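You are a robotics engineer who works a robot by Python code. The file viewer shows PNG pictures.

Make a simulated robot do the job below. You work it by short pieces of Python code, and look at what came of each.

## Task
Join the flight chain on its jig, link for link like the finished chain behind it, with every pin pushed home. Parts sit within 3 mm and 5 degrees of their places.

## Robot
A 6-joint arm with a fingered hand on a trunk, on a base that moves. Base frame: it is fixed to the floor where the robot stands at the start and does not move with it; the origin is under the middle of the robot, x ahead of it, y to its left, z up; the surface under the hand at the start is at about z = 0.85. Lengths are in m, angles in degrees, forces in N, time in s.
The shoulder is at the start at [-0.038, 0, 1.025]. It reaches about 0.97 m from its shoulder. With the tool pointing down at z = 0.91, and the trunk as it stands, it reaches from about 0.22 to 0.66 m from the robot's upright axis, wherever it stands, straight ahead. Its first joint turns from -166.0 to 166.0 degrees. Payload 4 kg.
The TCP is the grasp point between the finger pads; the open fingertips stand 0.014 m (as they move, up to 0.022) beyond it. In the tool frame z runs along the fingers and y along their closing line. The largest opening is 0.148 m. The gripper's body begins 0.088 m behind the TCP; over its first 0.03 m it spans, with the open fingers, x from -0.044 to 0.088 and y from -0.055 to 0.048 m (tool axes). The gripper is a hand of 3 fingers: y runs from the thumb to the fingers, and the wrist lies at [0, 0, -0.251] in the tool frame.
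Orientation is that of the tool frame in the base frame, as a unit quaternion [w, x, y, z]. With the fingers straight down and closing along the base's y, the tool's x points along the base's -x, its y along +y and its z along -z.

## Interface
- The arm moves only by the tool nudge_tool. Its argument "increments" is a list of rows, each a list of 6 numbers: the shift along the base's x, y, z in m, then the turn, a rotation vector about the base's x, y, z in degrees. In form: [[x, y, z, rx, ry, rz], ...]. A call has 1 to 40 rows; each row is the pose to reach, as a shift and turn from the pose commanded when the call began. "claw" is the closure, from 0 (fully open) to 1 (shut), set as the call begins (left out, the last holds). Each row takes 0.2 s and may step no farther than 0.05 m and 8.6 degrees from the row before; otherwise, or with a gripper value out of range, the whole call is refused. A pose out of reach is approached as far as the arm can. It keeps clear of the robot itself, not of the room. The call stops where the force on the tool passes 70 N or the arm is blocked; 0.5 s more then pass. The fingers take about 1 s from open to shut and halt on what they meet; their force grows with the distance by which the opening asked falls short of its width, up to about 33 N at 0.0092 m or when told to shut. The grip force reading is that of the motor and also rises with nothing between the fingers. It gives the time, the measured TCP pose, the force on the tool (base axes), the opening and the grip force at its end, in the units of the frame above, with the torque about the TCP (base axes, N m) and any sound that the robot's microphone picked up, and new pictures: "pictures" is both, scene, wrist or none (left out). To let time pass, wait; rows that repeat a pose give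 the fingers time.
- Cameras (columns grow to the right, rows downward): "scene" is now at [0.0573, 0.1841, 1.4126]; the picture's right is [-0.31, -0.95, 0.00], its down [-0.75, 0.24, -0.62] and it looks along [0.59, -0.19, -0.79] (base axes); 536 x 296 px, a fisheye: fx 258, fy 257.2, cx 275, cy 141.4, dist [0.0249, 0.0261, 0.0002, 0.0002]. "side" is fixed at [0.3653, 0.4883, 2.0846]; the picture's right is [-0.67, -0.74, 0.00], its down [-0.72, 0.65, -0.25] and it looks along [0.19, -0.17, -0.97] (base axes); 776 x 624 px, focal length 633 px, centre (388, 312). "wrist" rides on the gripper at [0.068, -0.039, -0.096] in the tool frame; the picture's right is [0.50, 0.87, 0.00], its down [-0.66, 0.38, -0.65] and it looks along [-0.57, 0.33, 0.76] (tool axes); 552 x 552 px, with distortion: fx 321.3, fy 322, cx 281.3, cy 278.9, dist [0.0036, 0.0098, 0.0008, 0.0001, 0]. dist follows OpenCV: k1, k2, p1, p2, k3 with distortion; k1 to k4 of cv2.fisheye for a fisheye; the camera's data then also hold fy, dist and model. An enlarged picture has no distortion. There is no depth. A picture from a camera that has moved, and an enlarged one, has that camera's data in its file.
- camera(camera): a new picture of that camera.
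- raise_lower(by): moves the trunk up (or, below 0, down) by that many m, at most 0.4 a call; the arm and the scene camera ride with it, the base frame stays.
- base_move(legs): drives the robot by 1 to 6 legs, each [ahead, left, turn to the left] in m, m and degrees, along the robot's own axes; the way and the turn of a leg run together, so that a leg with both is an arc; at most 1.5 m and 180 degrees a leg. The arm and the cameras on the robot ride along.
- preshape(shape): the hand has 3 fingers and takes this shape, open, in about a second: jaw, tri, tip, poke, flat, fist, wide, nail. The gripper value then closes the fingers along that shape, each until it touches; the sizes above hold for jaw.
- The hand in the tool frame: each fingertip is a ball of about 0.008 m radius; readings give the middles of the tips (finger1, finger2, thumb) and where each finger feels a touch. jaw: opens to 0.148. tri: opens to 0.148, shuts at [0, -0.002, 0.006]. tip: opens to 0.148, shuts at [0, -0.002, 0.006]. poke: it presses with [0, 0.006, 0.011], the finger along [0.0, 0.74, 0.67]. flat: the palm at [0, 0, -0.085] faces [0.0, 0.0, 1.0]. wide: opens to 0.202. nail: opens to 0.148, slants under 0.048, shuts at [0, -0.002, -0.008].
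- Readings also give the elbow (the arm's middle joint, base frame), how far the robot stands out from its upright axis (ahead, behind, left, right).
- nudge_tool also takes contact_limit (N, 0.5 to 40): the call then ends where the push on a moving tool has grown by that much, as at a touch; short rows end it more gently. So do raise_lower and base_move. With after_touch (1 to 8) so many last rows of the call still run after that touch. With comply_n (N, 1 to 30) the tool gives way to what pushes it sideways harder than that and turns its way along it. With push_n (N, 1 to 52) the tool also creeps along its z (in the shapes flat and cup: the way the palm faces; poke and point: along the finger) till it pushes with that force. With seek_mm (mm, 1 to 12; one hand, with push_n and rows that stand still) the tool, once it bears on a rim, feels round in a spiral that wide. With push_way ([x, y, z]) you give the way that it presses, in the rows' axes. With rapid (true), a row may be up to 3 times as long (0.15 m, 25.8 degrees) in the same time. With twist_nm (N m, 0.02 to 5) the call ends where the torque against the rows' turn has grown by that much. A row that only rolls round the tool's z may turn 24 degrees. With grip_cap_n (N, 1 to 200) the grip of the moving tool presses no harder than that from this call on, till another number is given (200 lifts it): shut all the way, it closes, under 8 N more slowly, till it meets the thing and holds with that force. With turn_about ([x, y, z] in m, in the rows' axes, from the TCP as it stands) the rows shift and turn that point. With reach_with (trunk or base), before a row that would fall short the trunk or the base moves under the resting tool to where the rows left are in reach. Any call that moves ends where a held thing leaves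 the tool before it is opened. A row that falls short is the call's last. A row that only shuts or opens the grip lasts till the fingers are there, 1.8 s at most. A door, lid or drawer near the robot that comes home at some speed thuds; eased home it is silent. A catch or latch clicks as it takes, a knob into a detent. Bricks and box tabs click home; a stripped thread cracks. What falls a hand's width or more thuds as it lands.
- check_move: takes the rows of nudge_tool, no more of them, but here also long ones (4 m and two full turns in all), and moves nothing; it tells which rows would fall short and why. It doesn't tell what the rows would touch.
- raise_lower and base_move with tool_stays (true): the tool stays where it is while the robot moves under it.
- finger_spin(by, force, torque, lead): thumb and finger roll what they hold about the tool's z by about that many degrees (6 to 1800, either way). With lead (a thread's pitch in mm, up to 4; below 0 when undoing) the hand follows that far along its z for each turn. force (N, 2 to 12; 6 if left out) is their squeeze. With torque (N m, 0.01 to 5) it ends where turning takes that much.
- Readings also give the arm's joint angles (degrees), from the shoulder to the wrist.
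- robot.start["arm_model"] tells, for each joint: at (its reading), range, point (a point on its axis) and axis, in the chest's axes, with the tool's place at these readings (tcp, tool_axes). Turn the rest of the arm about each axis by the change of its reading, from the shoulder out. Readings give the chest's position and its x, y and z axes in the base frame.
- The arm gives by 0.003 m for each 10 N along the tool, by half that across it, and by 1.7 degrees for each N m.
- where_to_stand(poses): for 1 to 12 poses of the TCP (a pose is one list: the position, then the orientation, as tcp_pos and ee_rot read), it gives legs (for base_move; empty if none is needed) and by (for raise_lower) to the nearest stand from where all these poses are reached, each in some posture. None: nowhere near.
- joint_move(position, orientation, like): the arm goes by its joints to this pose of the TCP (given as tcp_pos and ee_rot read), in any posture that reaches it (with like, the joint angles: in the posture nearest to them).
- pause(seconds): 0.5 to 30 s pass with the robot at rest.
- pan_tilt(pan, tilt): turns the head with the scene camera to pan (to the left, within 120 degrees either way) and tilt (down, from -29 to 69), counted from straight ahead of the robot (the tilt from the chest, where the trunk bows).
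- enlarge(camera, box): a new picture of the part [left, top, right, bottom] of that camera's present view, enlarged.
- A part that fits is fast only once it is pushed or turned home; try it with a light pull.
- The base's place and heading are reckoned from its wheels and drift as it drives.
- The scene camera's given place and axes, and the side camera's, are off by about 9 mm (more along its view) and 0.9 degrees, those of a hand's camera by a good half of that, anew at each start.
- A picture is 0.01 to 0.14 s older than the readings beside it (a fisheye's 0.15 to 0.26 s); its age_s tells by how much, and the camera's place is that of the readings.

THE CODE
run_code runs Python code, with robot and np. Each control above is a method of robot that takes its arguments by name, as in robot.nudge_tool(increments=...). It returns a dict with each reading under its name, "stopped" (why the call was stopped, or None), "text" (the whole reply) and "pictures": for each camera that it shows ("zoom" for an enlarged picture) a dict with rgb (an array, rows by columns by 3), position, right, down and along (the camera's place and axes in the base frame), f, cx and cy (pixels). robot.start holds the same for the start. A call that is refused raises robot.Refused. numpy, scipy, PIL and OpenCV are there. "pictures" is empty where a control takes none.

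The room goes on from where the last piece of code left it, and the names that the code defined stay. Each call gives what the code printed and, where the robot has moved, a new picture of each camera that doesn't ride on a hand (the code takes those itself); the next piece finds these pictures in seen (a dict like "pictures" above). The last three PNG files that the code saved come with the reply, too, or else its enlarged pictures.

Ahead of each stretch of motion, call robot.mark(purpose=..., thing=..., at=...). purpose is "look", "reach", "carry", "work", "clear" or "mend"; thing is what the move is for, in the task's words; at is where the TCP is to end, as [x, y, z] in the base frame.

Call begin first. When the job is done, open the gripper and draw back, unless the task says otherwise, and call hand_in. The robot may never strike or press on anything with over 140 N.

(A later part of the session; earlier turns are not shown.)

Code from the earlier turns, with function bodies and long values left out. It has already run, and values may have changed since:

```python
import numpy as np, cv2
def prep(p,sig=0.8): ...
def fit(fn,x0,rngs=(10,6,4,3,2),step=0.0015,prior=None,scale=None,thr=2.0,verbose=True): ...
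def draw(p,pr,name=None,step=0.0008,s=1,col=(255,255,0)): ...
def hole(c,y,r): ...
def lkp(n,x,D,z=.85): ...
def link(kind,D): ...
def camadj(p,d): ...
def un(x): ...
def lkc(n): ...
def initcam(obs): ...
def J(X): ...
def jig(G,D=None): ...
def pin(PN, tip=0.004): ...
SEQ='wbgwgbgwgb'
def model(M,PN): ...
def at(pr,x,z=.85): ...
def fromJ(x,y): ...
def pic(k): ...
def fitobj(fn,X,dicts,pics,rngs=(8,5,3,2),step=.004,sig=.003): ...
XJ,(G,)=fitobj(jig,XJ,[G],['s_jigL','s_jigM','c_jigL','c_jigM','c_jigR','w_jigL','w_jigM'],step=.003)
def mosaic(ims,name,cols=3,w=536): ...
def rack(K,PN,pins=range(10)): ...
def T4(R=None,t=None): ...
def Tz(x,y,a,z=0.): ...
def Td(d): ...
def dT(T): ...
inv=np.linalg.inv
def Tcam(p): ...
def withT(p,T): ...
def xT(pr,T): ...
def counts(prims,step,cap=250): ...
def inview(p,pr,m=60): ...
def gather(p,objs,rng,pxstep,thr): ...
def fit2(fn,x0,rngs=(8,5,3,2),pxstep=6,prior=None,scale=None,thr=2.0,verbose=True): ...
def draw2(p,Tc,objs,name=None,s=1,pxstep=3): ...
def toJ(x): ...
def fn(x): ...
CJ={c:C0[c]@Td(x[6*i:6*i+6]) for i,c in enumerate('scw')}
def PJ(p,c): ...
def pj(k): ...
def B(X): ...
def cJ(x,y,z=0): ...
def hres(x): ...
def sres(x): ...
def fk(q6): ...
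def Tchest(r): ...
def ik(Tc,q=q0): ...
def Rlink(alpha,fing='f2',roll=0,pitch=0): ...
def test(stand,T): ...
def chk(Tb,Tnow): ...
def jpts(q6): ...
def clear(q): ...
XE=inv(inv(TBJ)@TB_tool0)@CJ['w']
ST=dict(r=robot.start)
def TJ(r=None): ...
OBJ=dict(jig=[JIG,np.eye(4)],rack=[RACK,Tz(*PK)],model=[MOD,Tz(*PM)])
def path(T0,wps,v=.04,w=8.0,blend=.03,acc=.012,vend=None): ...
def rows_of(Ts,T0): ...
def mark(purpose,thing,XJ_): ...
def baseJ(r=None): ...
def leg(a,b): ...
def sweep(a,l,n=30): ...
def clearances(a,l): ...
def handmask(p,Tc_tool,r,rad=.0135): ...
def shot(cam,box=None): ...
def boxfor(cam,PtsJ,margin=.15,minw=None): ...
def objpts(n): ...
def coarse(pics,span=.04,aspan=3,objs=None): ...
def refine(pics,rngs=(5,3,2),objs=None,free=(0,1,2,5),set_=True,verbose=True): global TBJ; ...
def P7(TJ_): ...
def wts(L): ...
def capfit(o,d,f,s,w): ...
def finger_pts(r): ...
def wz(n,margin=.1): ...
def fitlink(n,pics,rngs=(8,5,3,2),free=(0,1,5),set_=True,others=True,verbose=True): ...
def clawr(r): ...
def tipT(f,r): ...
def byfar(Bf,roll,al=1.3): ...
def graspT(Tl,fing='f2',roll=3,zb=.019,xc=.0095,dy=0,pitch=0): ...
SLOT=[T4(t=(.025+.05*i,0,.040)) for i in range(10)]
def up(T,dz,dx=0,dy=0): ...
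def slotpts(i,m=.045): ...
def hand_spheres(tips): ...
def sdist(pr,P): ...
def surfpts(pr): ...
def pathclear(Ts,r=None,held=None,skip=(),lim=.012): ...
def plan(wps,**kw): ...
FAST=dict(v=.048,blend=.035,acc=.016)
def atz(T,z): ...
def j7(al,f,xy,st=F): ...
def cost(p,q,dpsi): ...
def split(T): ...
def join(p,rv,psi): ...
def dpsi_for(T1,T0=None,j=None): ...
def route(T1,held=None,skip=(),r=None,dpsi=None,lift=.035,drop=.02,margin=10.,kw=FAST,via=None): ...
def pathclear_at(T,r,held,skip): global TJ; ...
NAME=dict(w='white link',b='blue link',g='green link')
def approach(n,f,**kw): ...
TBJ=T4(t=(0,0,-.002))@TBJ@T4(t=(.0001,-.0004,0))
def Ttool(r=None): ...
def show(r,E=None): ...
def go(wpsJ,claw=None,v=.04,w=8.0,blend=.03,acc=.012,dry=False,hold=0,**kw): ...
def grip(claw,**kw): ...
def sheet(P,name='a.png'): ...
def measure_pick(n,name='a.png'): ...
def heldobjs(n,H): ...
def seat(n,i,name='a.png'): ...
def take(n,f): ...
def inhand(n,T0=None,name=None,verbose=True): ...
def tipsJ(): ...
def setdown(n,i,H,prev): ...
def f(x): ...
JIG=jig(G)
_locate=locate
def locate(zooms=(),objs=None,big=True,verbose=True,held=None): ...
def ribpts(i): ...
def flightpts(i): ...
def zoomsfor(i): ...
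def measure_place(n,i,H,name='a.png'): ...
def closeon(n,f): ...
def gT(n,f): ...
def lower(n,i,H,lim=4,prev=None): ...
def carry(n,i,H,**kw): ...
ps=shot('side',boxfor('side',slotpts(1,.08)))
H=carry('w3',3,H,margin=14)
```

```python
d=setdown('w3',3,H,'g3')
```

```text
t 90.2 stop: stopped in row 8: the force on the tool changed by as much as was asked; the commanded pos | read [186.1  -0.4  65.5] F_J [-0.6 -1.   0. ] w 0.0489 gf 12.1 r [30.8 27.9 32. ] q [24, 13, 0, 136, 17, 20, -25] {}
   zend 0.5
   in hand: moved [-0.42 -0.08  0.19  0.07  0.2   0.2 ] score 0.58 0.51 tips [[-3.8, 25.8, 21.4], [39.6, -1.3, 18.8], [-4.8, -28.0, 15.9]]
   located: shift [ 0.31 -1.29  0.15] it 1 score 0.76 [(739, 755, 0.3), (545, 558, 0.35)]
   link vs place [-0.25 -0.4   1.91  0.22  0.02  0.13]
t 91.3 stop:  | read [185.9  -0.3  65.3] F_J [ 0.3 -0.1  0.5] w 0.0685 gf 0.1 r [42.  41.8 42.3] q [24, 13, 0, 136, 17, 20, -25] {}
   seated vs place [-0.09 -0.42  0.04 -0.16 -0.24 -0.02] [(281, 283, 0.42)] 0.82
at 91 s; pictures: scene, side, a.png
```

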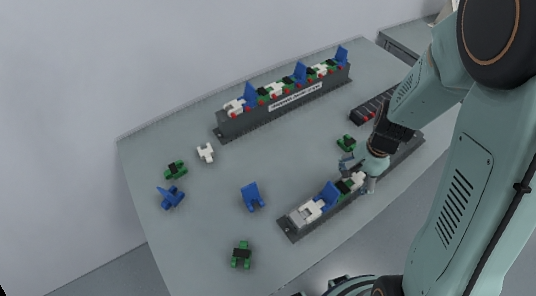

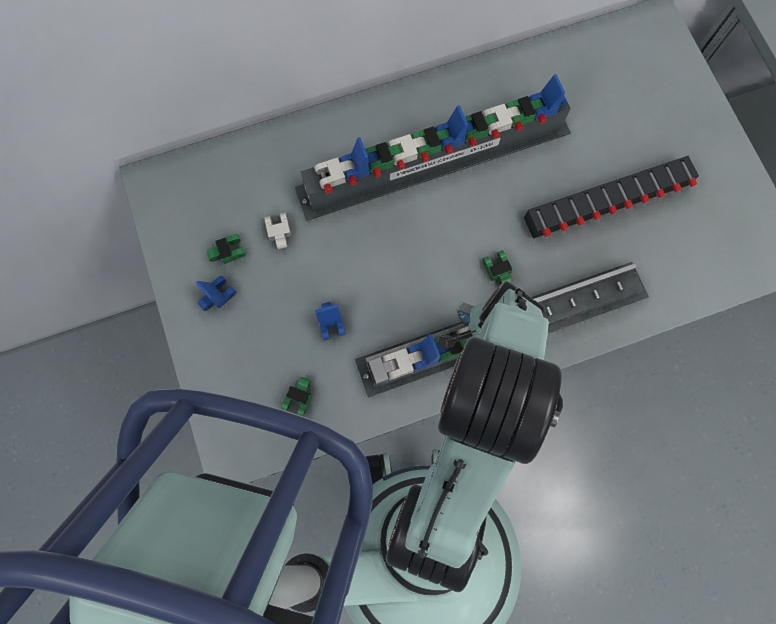

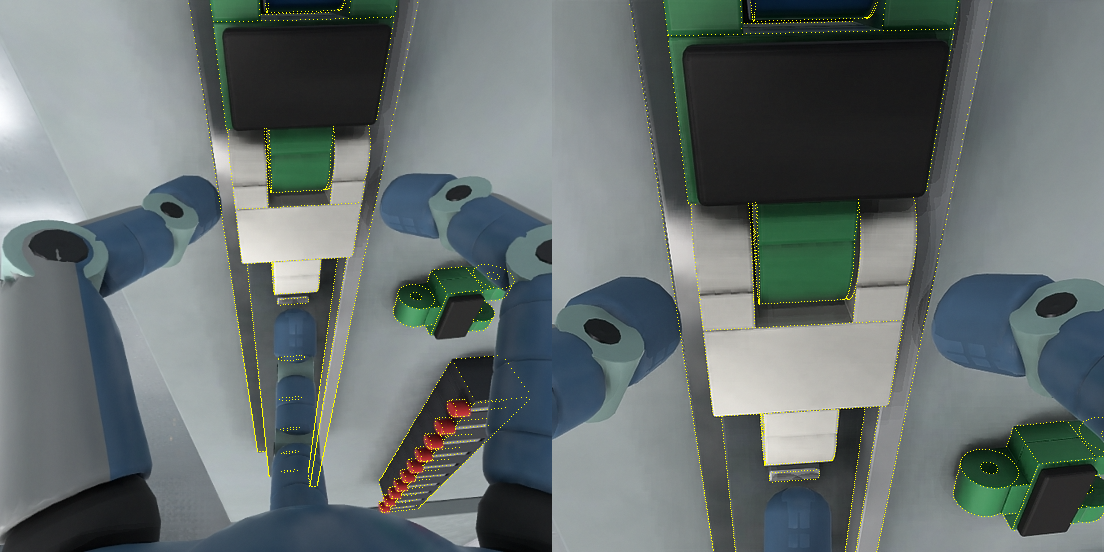

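```python
def lower(n,i,H,lim=4,prev=None):
    tl=np.array(ST['r']['fingertips'])@inv(H)[:3,:3].T+inv(H)[:3,3]
    zfar=tl[tl[:,1].argmax(),2]; zend=float(np.clip(.0232-zfar,.0005,.0035))
    yt=float(np.clip((OBJ[prev][1]@[.025,0,0,1])[1],-.0008,.0006)); z0=(TJ()@H)[2,3]-.04
    P=[(.0275,yt),(.021,yt),(.015,min(yt,0)-.0005),(.012,min(yt,0)-.0005),(.009,-.0003),(zend,-.0002)]
    if z0<.027: P=[(z0+.001,-.0006)]+[p for p in P if p[0]<z0]
    r=go([up(SLOT[i],z,.0003,y)@inv(H) for z,y in P],v=.005,blend=.001,acc=.002,contact_limit=lim); print('   zend',round(zend*1000,1))
    return r
Tg=gT('g2','f2'); print(chk(TBJ@Tg,Ttool()))
approach('g2','f2',lift=.06,via=(0,.05),margin=14)
```

```text
would fall short: row 1 (row 1: joint 3 at its end (1 is at the shoulder); short by 0.184 m and 25.0 degrees; another posture of the arm reaches the last pose; with reach_with the robot looks for a place from which the rows are in reach)
   route z 0.149 1 turn 50 {'jig': (6.8, 0.0, 21), 'w3': (5.0, 0.0, 21)}
t 94.5 stop:  | read [-177.8   18.2   63.9] F_J [-0.3  1.2 -0.6] w 0.0676 gf 0.1 r [41.7 41.4 41.6] q [-39, 12, 0, 142, -5, 14, 8] {}
   located: shift [ 0.12 -1.46  0.61] it 1 score 0.77 [(352, 391, 0.4), (499, 517, 0.48)]
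fit [(500, 517, 0.47)] score 0.78
g2 moved by [0.01 0.01 0.02] -> [-184.5   11.7    0. ] [ 0.    0.   49.58]
at 95 s; pictures: scene, side, a.png
```

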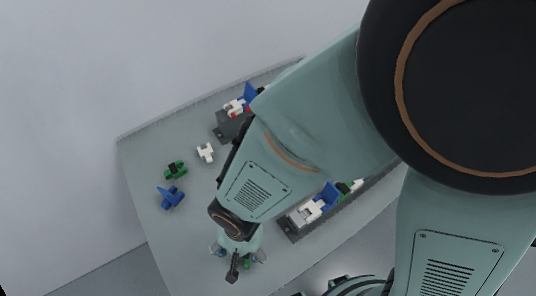

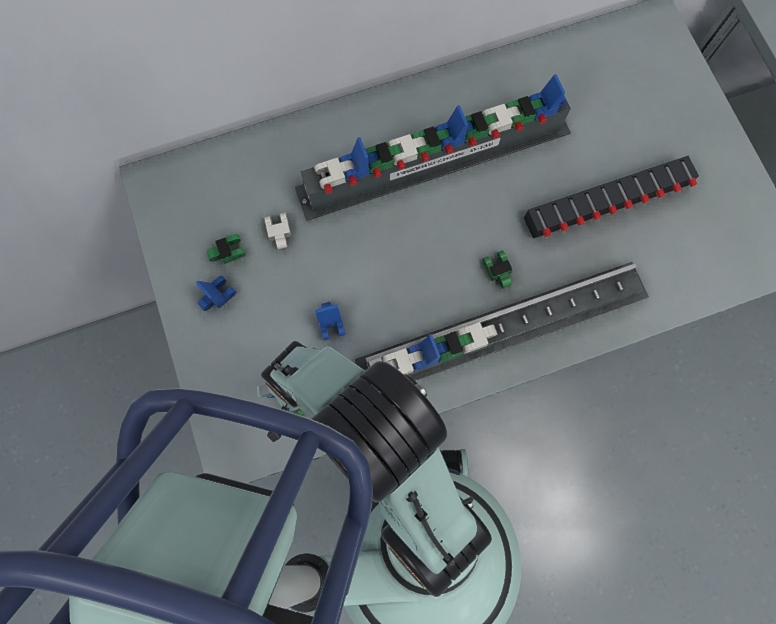

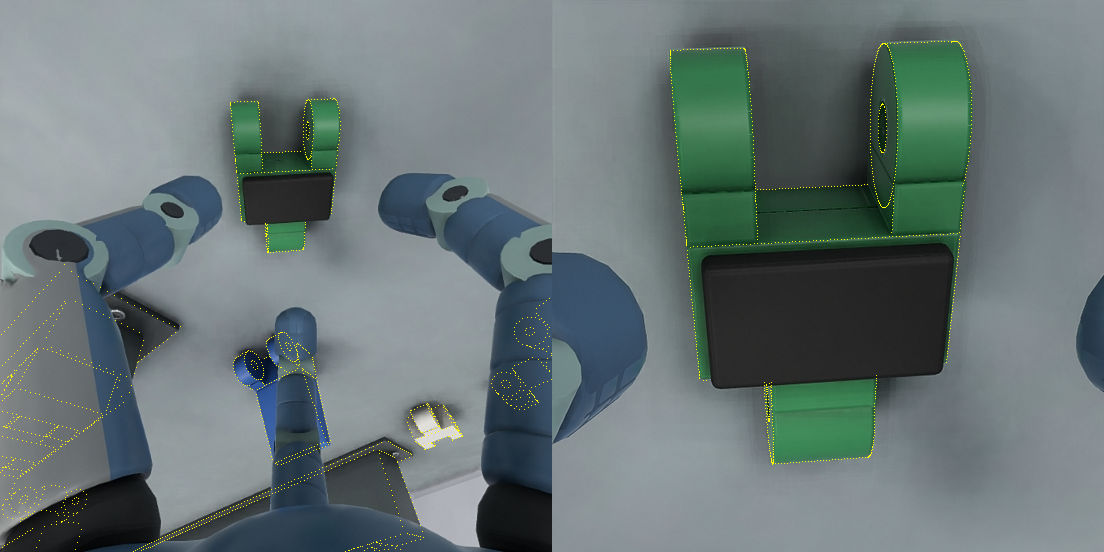

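```python
H=take('g2','f2')
H=carry('g2',4,H,margin=14,via=(0,.05))
```

```text
clear {'g2': (5.1, 0.83, 65), 'table': (2.9, 0.83, 65)}
t 95.7 stop:  | read [-177.7   21.3   24.6] F_J [-0.3  0.1 -0.3] w 0.0676 gf 0.0 r [41.7 41.4 41.6] q [-38, 19, 0, 142, -9, 8, 11] {}
   rest [ 0.4 -0.1  0.1]
t 97.1 stop:  | read [-177.5   21.5   24.7] F_J [ 0.2 -0.1  0.2] w 0.0486 gf 11.9 r [30.  30.1 33.2] q [-38, 19, 0, 142, -9, 8, 11] {}
   in hand: moved [-0.95  1.05  0.69  0.85  2.14  0.  ] score 0.80 0.80 tips [[-4.5, 25.8, 21.0], [39.7, -0.4, 18.7], [-6.3, -29.4, 14.1]]
   route z 0.15 1 turn -49 {'w3': (7.1, 0.99, 150), 'table': (7.6, 0.0, 194)}
t 100.5 stop:  | read [234.9   1.8  94.5] F_J [ 1.1  0.4 -0.3] w 0.0483 gf 11.9 r [29.9 28.9 32.8] q [30, 12, 0, 129, 16, 27, -29] {}
   in hand: moved [-0.95 -0.24 -0.05  0.64 -0.71  0.67] score 0.81 0.77 tips [[-4.8, 25.3, 20.2], [39.6, -1.3, 18.8], [-6.4, -27.8, 13.9]]
   located: shift [ 0.12  1.07 -1.97] it 1 score 0.82 [(650, 679, 0.31), (379, 382, 0.33)]
   link vs place [ 0.02  0.72 29.04  0.42 -0.34  0.8 ]
at 101 s; pictures: scene, side, b.png, a.png
```

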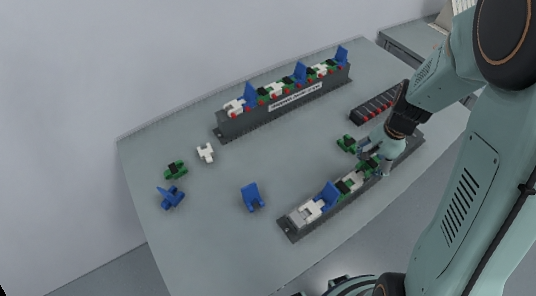

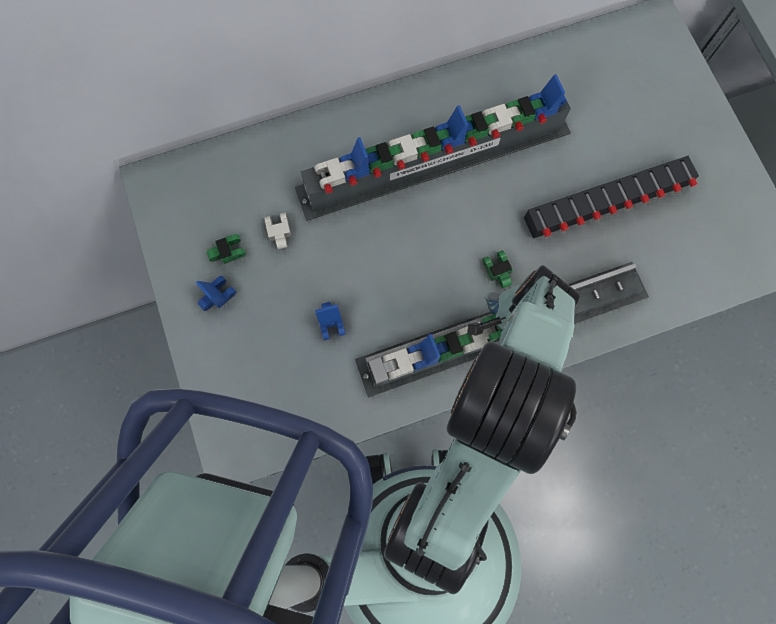

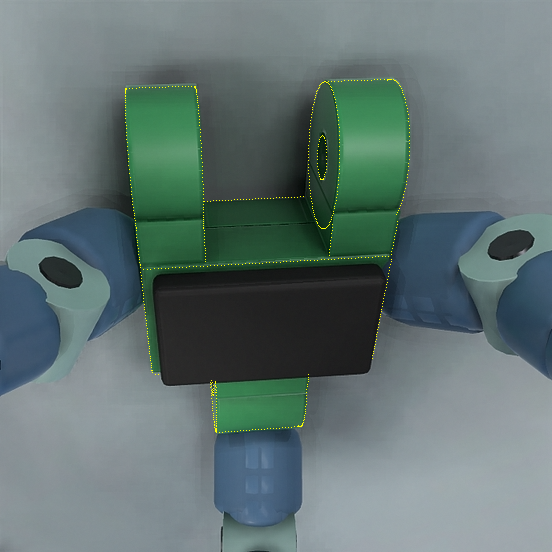

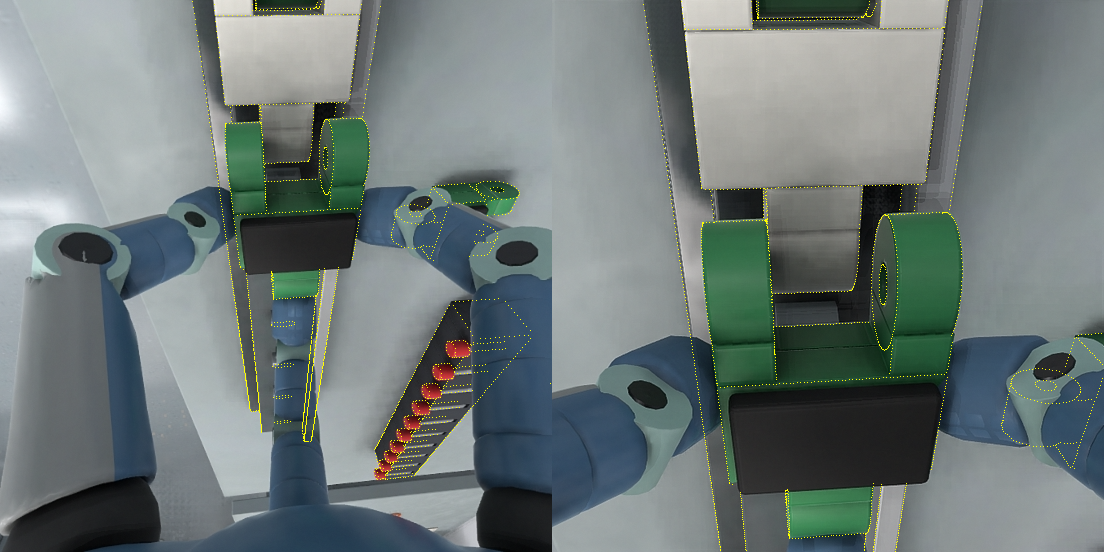

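```python
d=setdown('g2',4,H,'w3')
assert abs(d[2])<1 and abs(d[3])<1.6 and abs(d[4])<1.6
import shutil; shutil.copy('a.png','c.png')
approach('b3','f2',lift=.05,margin=14)
```

```text
t 102.3 stop:  | read [237.1   0.9  68.5] F_J [-0.4  0.5 -0.7] w 0.0483 gf 12.3 r [30.  28.9 32.5] q [30, 16, 0, 130, 17, 24, -30] {}
   zend 3.0
   in hand: moved [ 0.22 -0.05  0.19 -0.24  2.15  0.12] score 0.64 0.57 tips [[-6.0, 25.3, 18.3], [38.7, -1.4, 20.0], [-7.0, -27.8, 14.6]]
   located: shift [0.15 0.31 1.72] it 1 score 0.82 [(722, 733, 0.32), (516, 516, 0.33)]
   link vs place [ 0.71  0.08  4.86 -0.23  2.04  0.02]
t 103.4 stop:  | read [237.1   1.   68.8] F_J [ 0.1  0.3 -0.5] w 0.0669 gf 0.1 r [40.6 41.7 42.2] q [30, 16, 0, 130, 17, 24, -30] {}
   seated vs place [ 0.31  0.41 -0.27  0.48  0.3  -0.28] [(249, 258, 0.37)] 0.74
   route z 0.156 0 turn 86 {'jig': (9.5, 0.0, 21), 'g2': (5.3, 0.0, 65)}
t 106.8 stop:  | read [-78.5 145.4 100.2] F_J [-0.5  0.4  0.1] w 0.0668 gf 0.2 r [42.2 41.7 42.2] q [-18, 17, 0, 118, 8, 37, -61] {}
   located: shift [ 0.32 -0.19 -0.33] it 1 score 0.80 [(429, 445, 0.31), (441, 451, 0.36)]
fit [(442, 451, 0.32)] score 0.80
b3 moved by [-0.01  0.04  0.09] -> [-80.2 134.5   0. ] [ 0.   0.  85.6]
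at 107 s; pictures: scene, side, c.png, a.png
```

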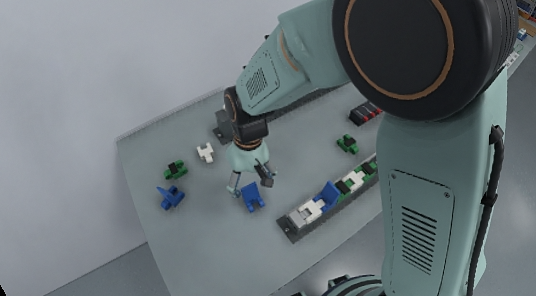

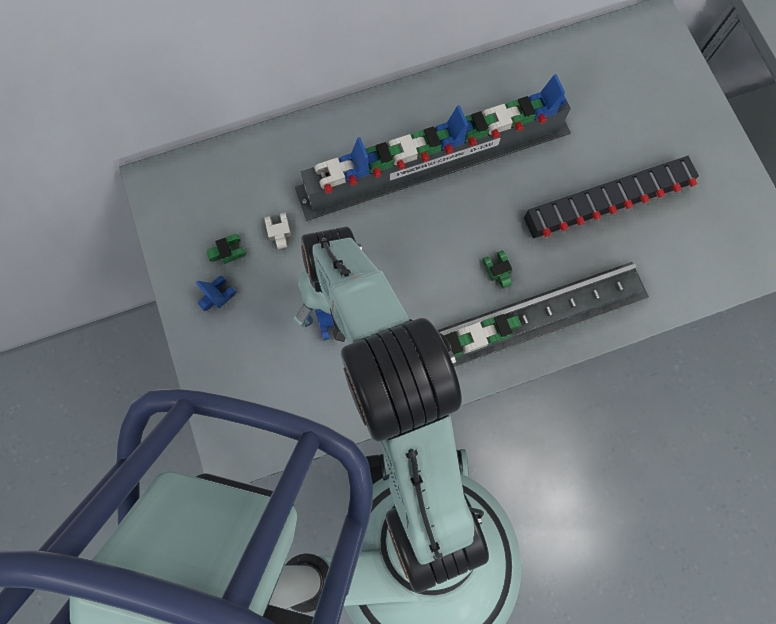

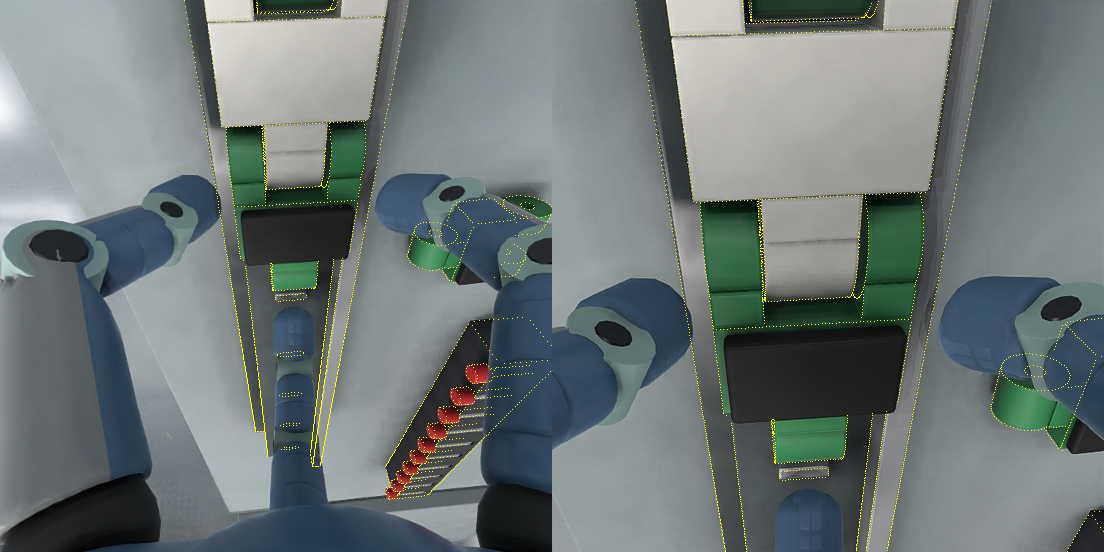

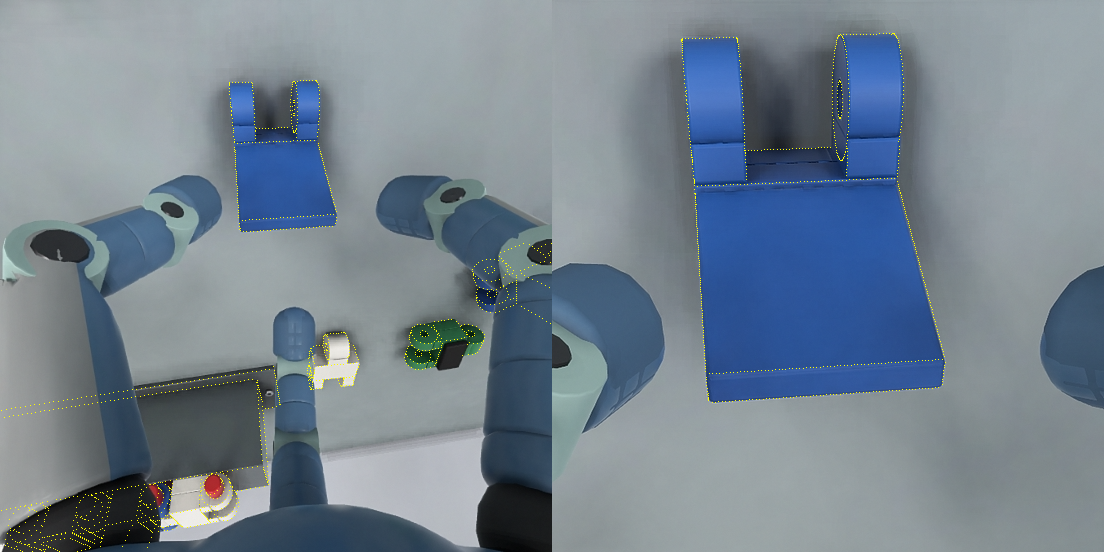

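```python
H=take('b3','f2')
H=carry('b3',5,H,margin=14)
```

```text
clear {'b3': (5.3, 0.58, 21), 'table': (3.0, 0.92, 65)}
t 108.3 stop:  | read [-79.  145.3  24.4] F_J [-0.2  1.3  0.5] w 0.0668 gf 0.0 r [42.2 41.7 42.2] q [-18, 27, 0, 119, 10, 26, -63] {}
   rest [0.1 0.4 0.5]
t 109.6 stop:  | read [-78.9 145.3  24.9] F_J [-0.1  0.1  0.2] w 0.0472 gf 11.5 r [32.8 29.5 32.9] q [-18, 26, 0, 119, 10, 26, -63] {}
   in hand: moved [-0.58  1.17 -0.25  0.69  1.21  0.26] score 0.83 0.87 tips [[-5.9, 28.0, 20.2], [38.8, -0.8, 17.4], [-6.7, -29.5, 14.7]]
   route z 0.151 0 turn -86 {'g2': (7.1, 0.98, 166), 'table': (7.1, 0.0, 194)}
t 113.0 stop:  | read [287.1   0.4  96.2] F_J [ 0.3 -1.3 -1. ] w 0.0478 gf 12.3 r [31.6 28.5 32.9] q [36, 16, 0, 122, 17, 31, -35] {}
   in hand: moved [-1.07  0.04  0.4   0.57  0.29 -0.18] score 0.81 0.79 tips [[-5.0, 26.8, 19.2], [38.8, -0.8, 19.3], [-5.6, -29.4, 14.5]]
   located: shift [0.4  1.32 0.22] it 1 score 0.75 [(618, 643, 0.44), (406, 406, 0.36)]
   link vs place [ 0.32  1.37 31.62  0.48  0.33 -0.45]
at 113 s; pictures: scene, side, b.png, a.png
```

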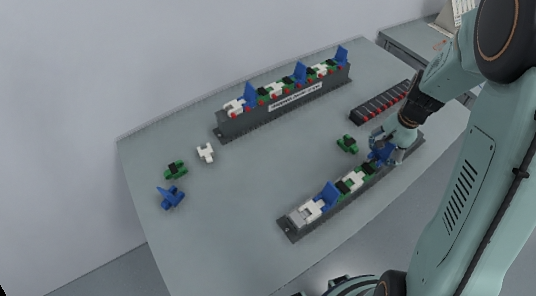

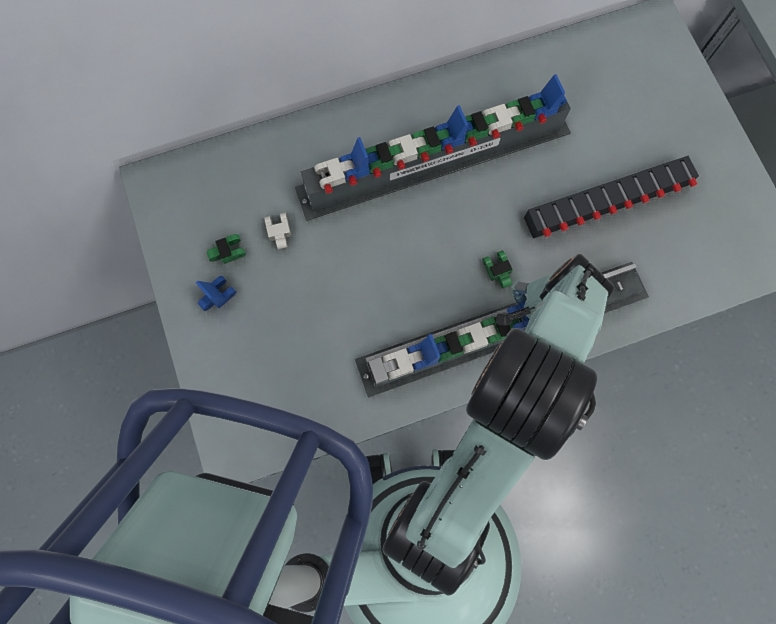

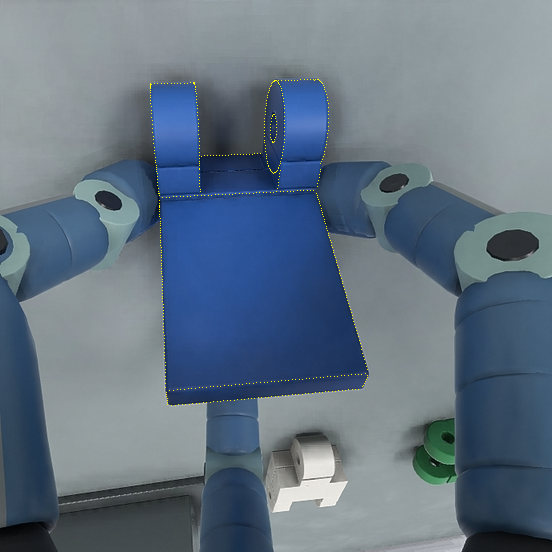

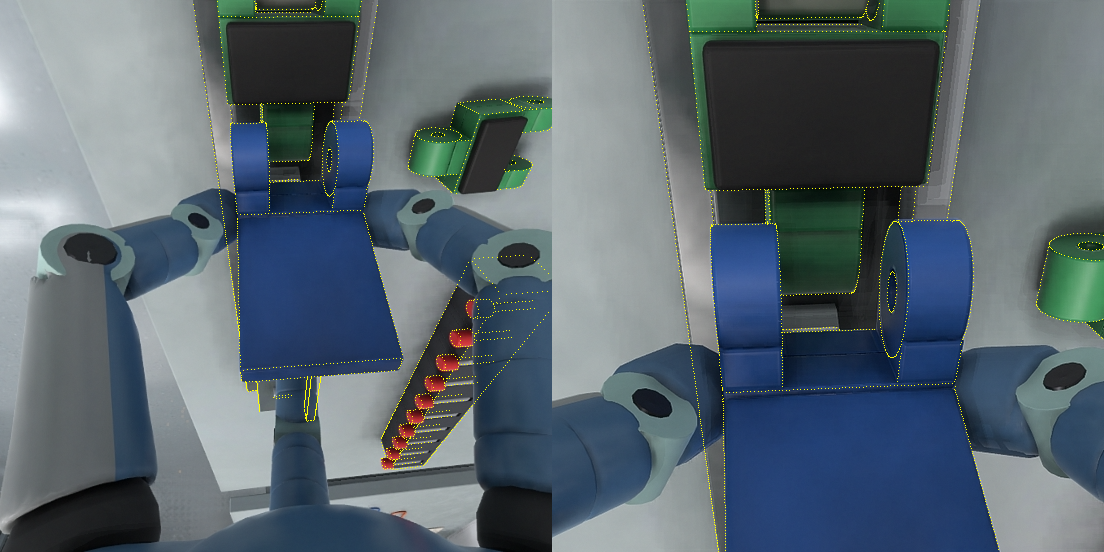

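```python
d=setdown('b3',5,H,'g2')
assert abs(d[2])<1 and abs(d[3])<1.6 and abs(d[4])<1.6
shutil.copy('a.png','c.png')
print(pathclear_at(gT('g4','f2'),.042,None,()))
approach('g4','f2',lift=.075,drop=.06,margin=12)
```

```text
t 114.9 stop:  | read [285.8  -2.2  68.9] F_J [1.  0.5 0.7] w 0.0478 gf 11.6 r [31.6 28.5 32.9] q [35, 20, 0, 123, 17, 28, -36] {}
   zend 3.5
   in hand: moved [ 2.59  0.56 -0.13  0.67 -2.46  0.71] score 0.74 0.69 tips [[-6.4, 26.6, 19.3], [37.0, -1.6, 17.9], [-7.9, -29.7, 15.3]]
   located: shift [-0.53 -0.41  1.41] it 2 score 0.67 [(565, 586, 0.44), (413, 429, 0.56)]
   link vs place [ 2.37 -0.23  4.76  0.08 -2.46  0.28]
Traceback (most recent call last):
  File "code68", line 2, in <module>
    d=setdown('b3',5,H,'g2')
  File "code57", line 12, in setdown
    assert d[2]<.0055 and abs(d[0])<.0015 and abs(d[1])<.0018
           ^^^^^^^^^^^^^^^^^^^^^^^^^^^^^^^^^^^^^^^^^^^^^^^^^^
AssertionError
at 115 s; pictures: scene, side, 381_zoom.png, 383_zoom.png, 385_zoom.png
```

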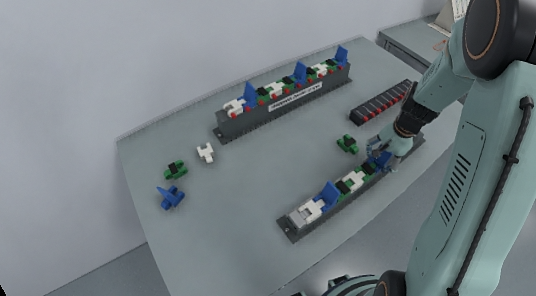

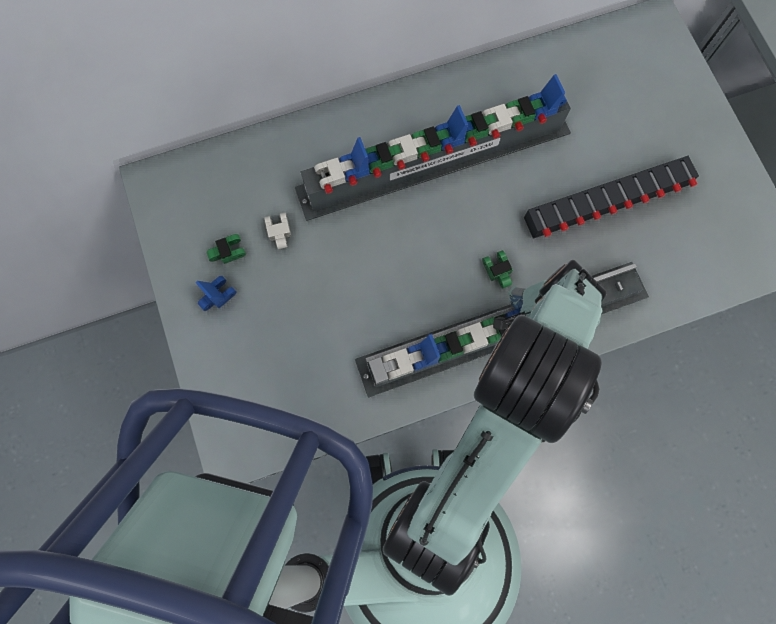

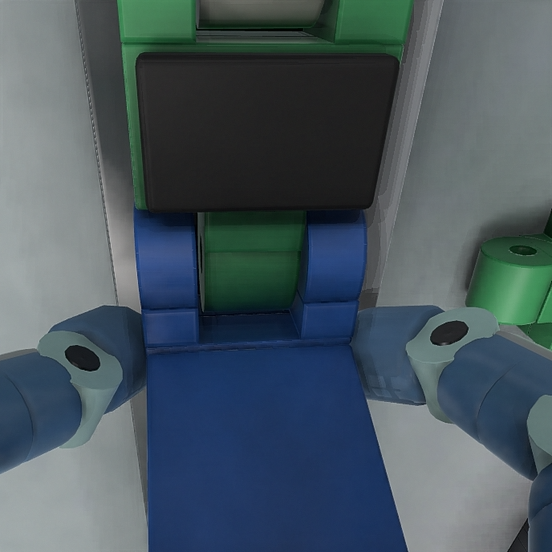

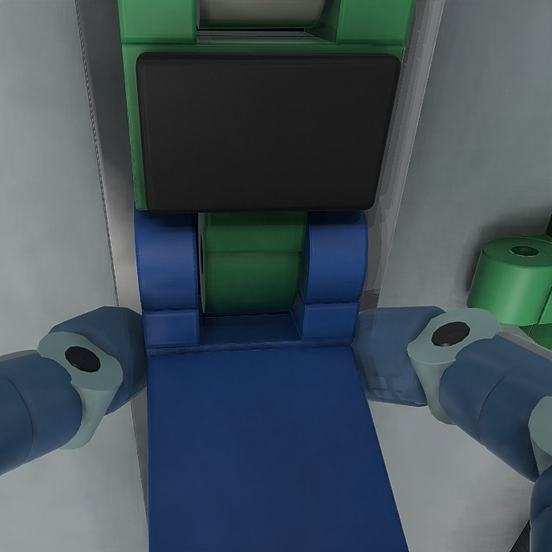

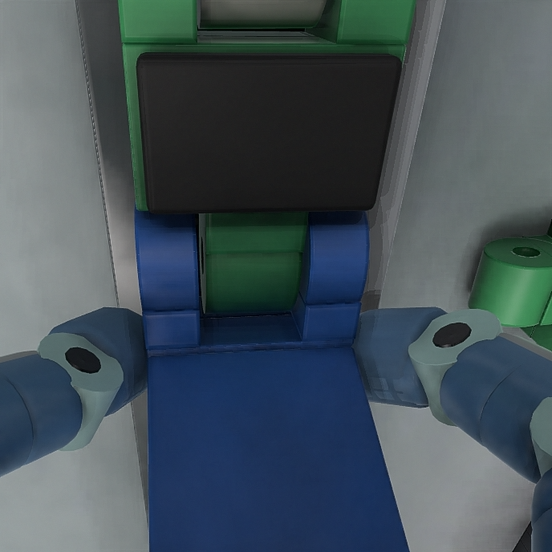

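```python
def inhand(n,T0=None,name=None,verbose=True):
    Tl=OBJ[n][1].copy() if T0 is None else TJ()@T0; pw=shot('wrist'); best=None
    for st in ([(0,0,0),(-.002,0,0),(-.004,0,0),(-.002,.002,0),(-.002,-.002,0),(0,0,-.002),(-.002,0,.002),(.002,0,0)]):
        OBJ[n][1]=Tl@T4(t=st); fitlink(n,[pw],rngs=(7,5) if T0 is None else (4,),free=(0,1,2,5),verbose=False); T=fitlink(n,[pw],rngs=(4,3,2) if T0 is None else (3,2),free=range(6),verbose=False)
        if best is None or fit2.score>best[0]: best=(fit2.score,T)
        if fit2.score>.70: break
    OBJ[n][1]=best[1]; p=wz(n,.1); T=fitlink(n,[p],rngs=(4,3,2),free=range(6),verbose=False)
    H=inv(TJ())@T
    if verbose: print('   in hand: moved',(dT(inv(Tl)@T)*[1000,1000,1000,1,1,1]).round(2),'score %.2f %.2f'%(best[0],fit2.score),'tips',((tipsJ()-T[:3,3])@T[:3,:3]*1000).round(1).tolist())
    if name: draw2(p,inv(TBJ)@p['Tb'],[OBJ[n]],name)
    return H
H=measure_place('b3',5,H)
```

```text
in hand: moved [ 0.27  0.46 -0.09  0.61 -0.26  0.81] score 0.82 0.83 tips [[-4.8, 26.6, 19.0], [38.6, -1.6, 19.2], [-6.2, -29.6, 14.9]]
   located: shift [ 0.    0.02 -0.  ] it 0 score 0.67 [(568, 587, 0.44), (411, 427, 0.55)]
   link vs place [ 0.06 -0.3   4.8  -0.01 -0.28  0.37]
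at 115 s; pictures: a.png
```

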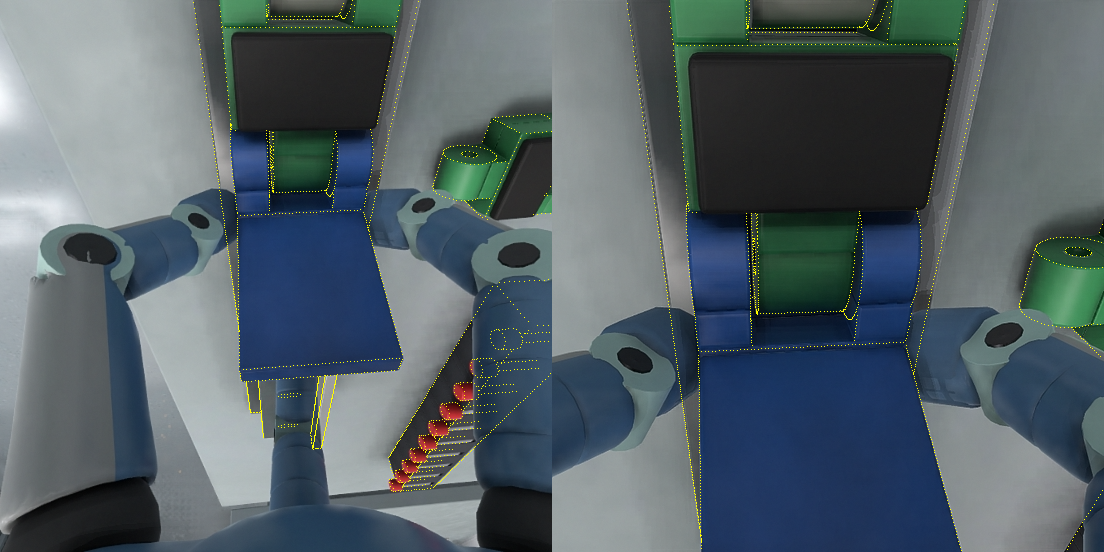

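```python
mark('clear','blue link',TJ()[:3,3]+[0,0,.08])
grip(clawr(.042)); d=seat('b3',5,'c.png')
assert abs(d[2])<1 and abs(d[3])<1.6 and abs(d[4])<1.6
def gT(n,f): return graspT(OBJ[n][1],fing=f,roll=7,zb=.0185,xc=.0095)
print(pathclear_at(gT('g4','f2'),.042,None,()))
approach('g4','f2',lift=.075,drop=.06,margin=12)
```

```text
t 115.9 stop:  | read [285.7  -2.4  69.1] F_J [0.5 0.1 0.2] w 0.0678 gf 0.1 r [42.9 40.4 41.9] q [35, 20, 0, 123, 17, 28, -36] {}
   seated vs place [-0.06 -0.43 -0.33 -1.02  1.1   0.31] [(221, 230, 0.36)] 0.83
{'jig': (5.8, 0.0, 31), 'g4': (5.3, 0.0, 65), 'table': (3.3, 0.0, 65)}
   route z 0.143 0 turn -87 {'jig': (9.6, 0.0, 21), 'b3': (3.8, 0.0, 21)}
t 119.6 stop:  | read [276.2 108.4  61.5] F_J [ 0.3 -0.1  0.3] w 0.0681 gf 0.0 r [42.9 41.1 41.9] q [20, 27, 0, 108, -6, 33, 87] {}
   located: shift [-1.21  0.98 -1.8 ] it 1 score 0.70 [(548, 584, 0.51), (545, 560, 0.45)]
fit [(524, 532, 0.42)] score 0.77
g4 moved by [-0.01  0.    0.03] -> [275.9 116.8   0. ] [  0.     0.   -87.21]
at 120 s; pictures: scene, side, c.png, a.png
```

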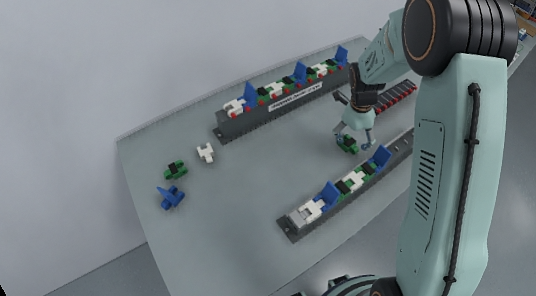

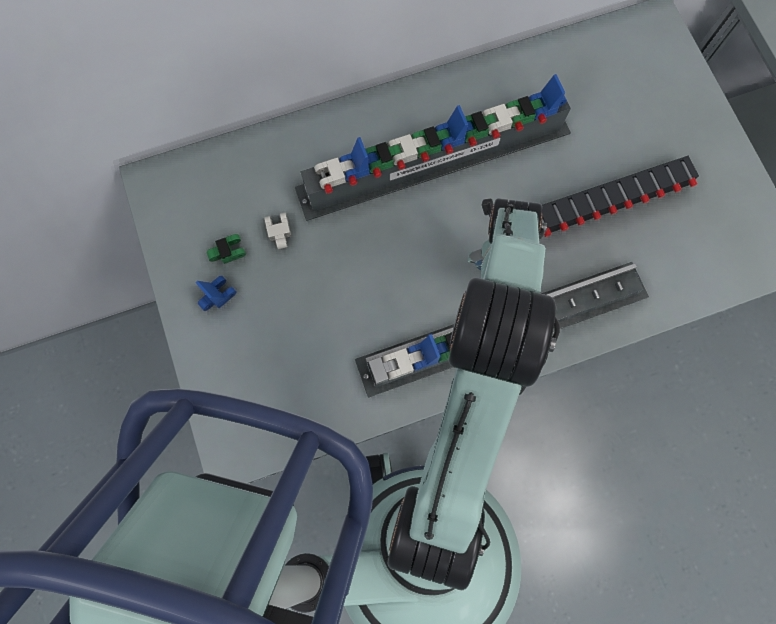

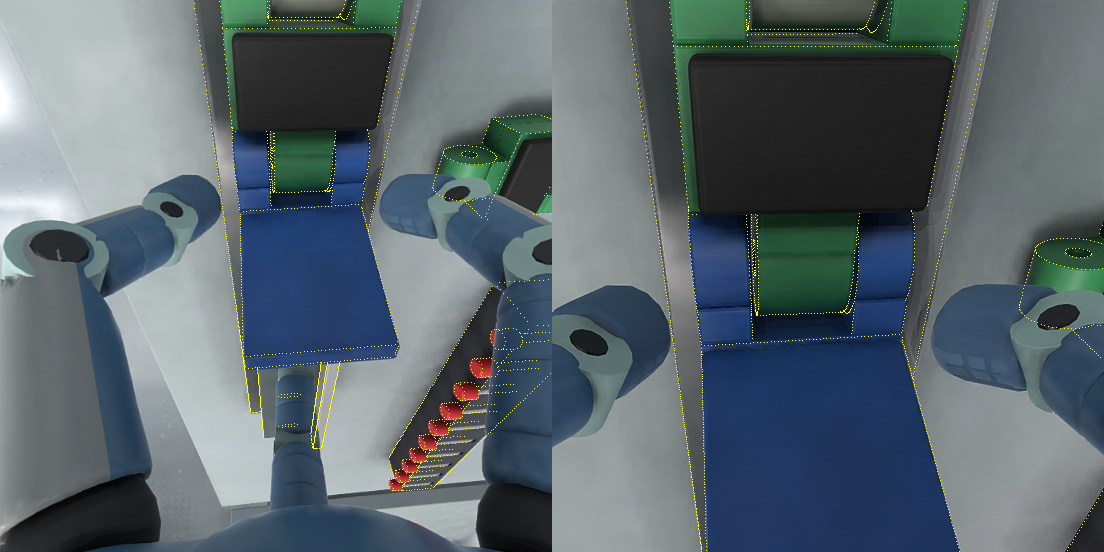

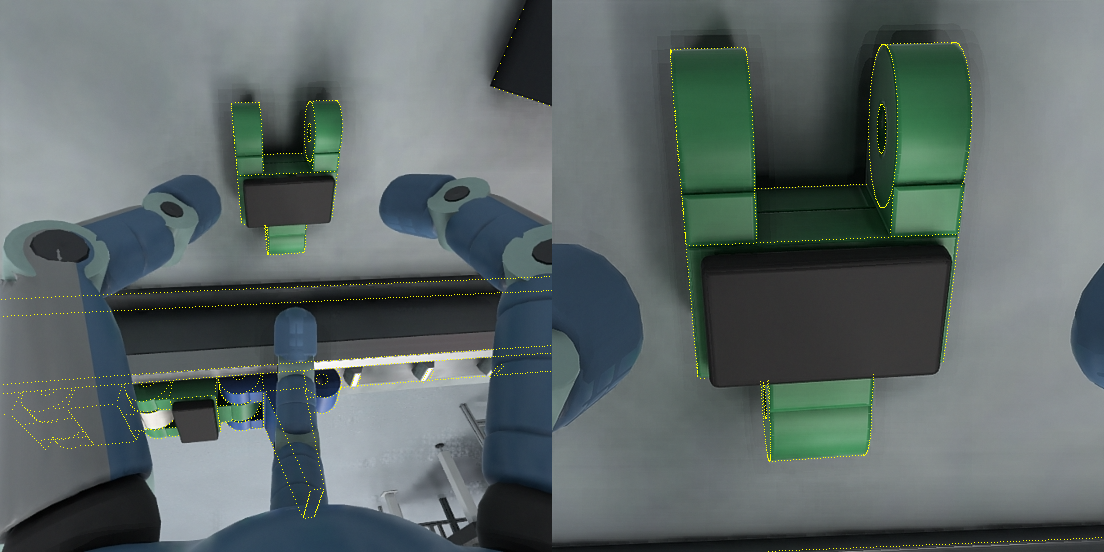

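```python
H=take('g4','f2')
H=carry('g4',6,H,margin=11,lift=.07,via=(.03,0))
```

```text
clear {'jig': (6.2, 0.83, 31), 'g4': (5.1, 0.83, 65), 'table': (3.5, 0.83, 65)}
t 120.6 stop:  | read [277.6 107.7  24.8] F_J [ 0.4 -0.3 -0.5] w 0.0681 gf 0.1 r [42.9 41.1 41.9] q [20, 32, 0, 108, -7, 28, 88] {}
   rest [-0.4 -0.3 -0.1]
t 121.9 stop:  | read [277.4 107.7  24.9] F_J [-0.1  0.2  0.2] w 0.0475 gf 11.5 r [33.7 30.1 31.1] q [20, 32, 0, 108, -7, 29, 88] {}
   in hand: moved [-0.91  2.2   0.16  0.02  0.56 -0.18] score 0.77 0.86 tips [[-6.7, 27.3, 22.5], [40.0, -1.6, 18.5], [-5.0, -28.7, 14.5]]
   route z 0.116 0 turn 87 {'b3': (9.4, 0.97, 151), 'table': (7.9, 0.0, 194)}
t 125.4 stop:  | read [347.3  -4.2  97. ] F_J [-0.1  0.7 -0.6] w 0.0479 gf 12.4 r [32.6 30.  31.1] q [42, 22, 0, 113, 18, 36, -42] {}
   in hand: moved [-0.52  0.06  0.26  0.9  -0.37  0.73] score 0.80 0.77 tips [[-5.9, 26.4, 21.4], [40.5, -2.2, 19.6], [-4.7, -28.5, 14.7]]
   located: shift [ 0.59 -1.18  1.09] it 1 score 0.78 [(540, 562, 0.38), (437, 445, 0.37)]
   link vs place [12.08 -1.12 32.34  0.81 -0.38  0.59]
at 125 s; pictures: scene, side, b.png, a.png
```

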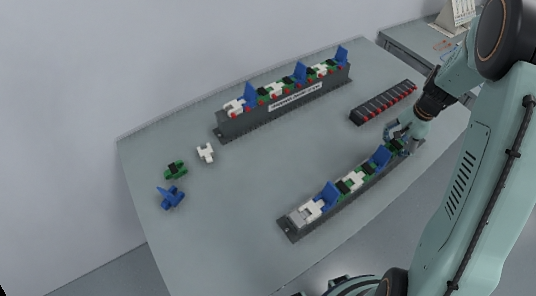

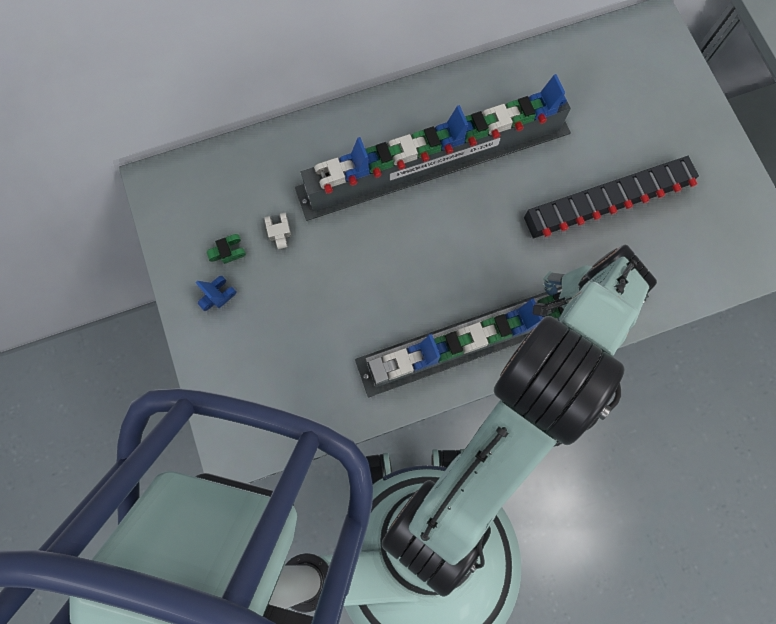

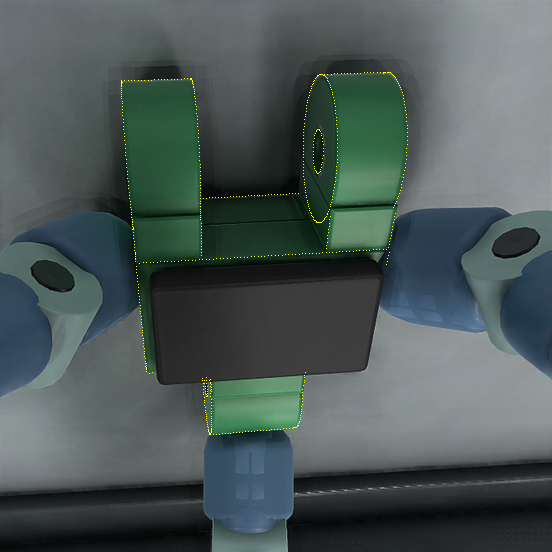

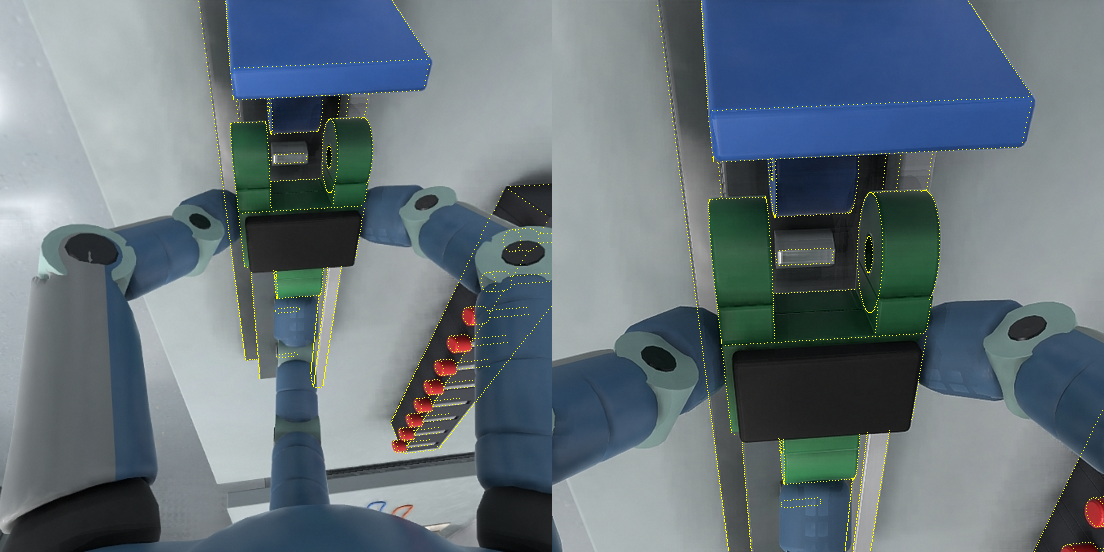

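```python
def lower(n,i,H,lim=4,prev=None):
    tl=np.array(ST['r']['fingertips'])@inv(H)[:3,:3].T+inv(H)[:3,3]
    zfar=tl[tl[:,1].argmax(),2]; zend=float(np.clip(.0225-zfar,.0,.003))
    yt=float(np.clip((OBJ[prev][1]@[.025,0,0,1])[1],-.0008,.0006)); z0=(TJ()@H)[2,3]-.04
    P=[(.0275,yt,.0007),(.021,yt,.0006),(.015,min(yt,0)-.0005,.0005),(.012,min(yt,0)-.0005,.0004),(.009,-.0003,.0002),(zend,-.0002,.0001)]
    W=[up(SLOT[i],z,x,y)@inv(H) for z,y,x in P]; print('   clear',pathclear(plan(W,v=.005,blend=.001,acc=.002),skip=[n]))
    r=go(W,v=.005,blend=.001,acc=.002,contact_limit=lim); print('   zend',round(zend*1000,1))
    return r
lower('g4',6,H,prev='b3')
P=locate(zoomsfor(6),held=('g4',H)); OBJ['g4'][1]=TJ()@H; print((dT(inv(SLOT[6])@OBJ['g4'][1])*[1000,1000,1000,1,1,1]).round(2)); sheet(P)
```

```text
clear {'jig': (-1.0, 0.9, 21), 'b3': (6.7, 0.6, 21)}
t 127.8 stop:  | read [336.7  -0.1  65.1] F_J [-0.8 -1.  -0.3] w 0.0479 gf 11.6 r [32.5 29.2 31.1] q [40, 25, 0, 115, 19, 32, -41] {}
   zend 1.1
   located: shift [ 0.46  0.39 -0.1 ] it 1 score 0.75 [(640, 652, 0.39), (519, 531, 0.46)]
[ 0.62  0.26  1.    0.17 -0.14 -0.05]
at 128 s; pictures: scene, side, a.png
```

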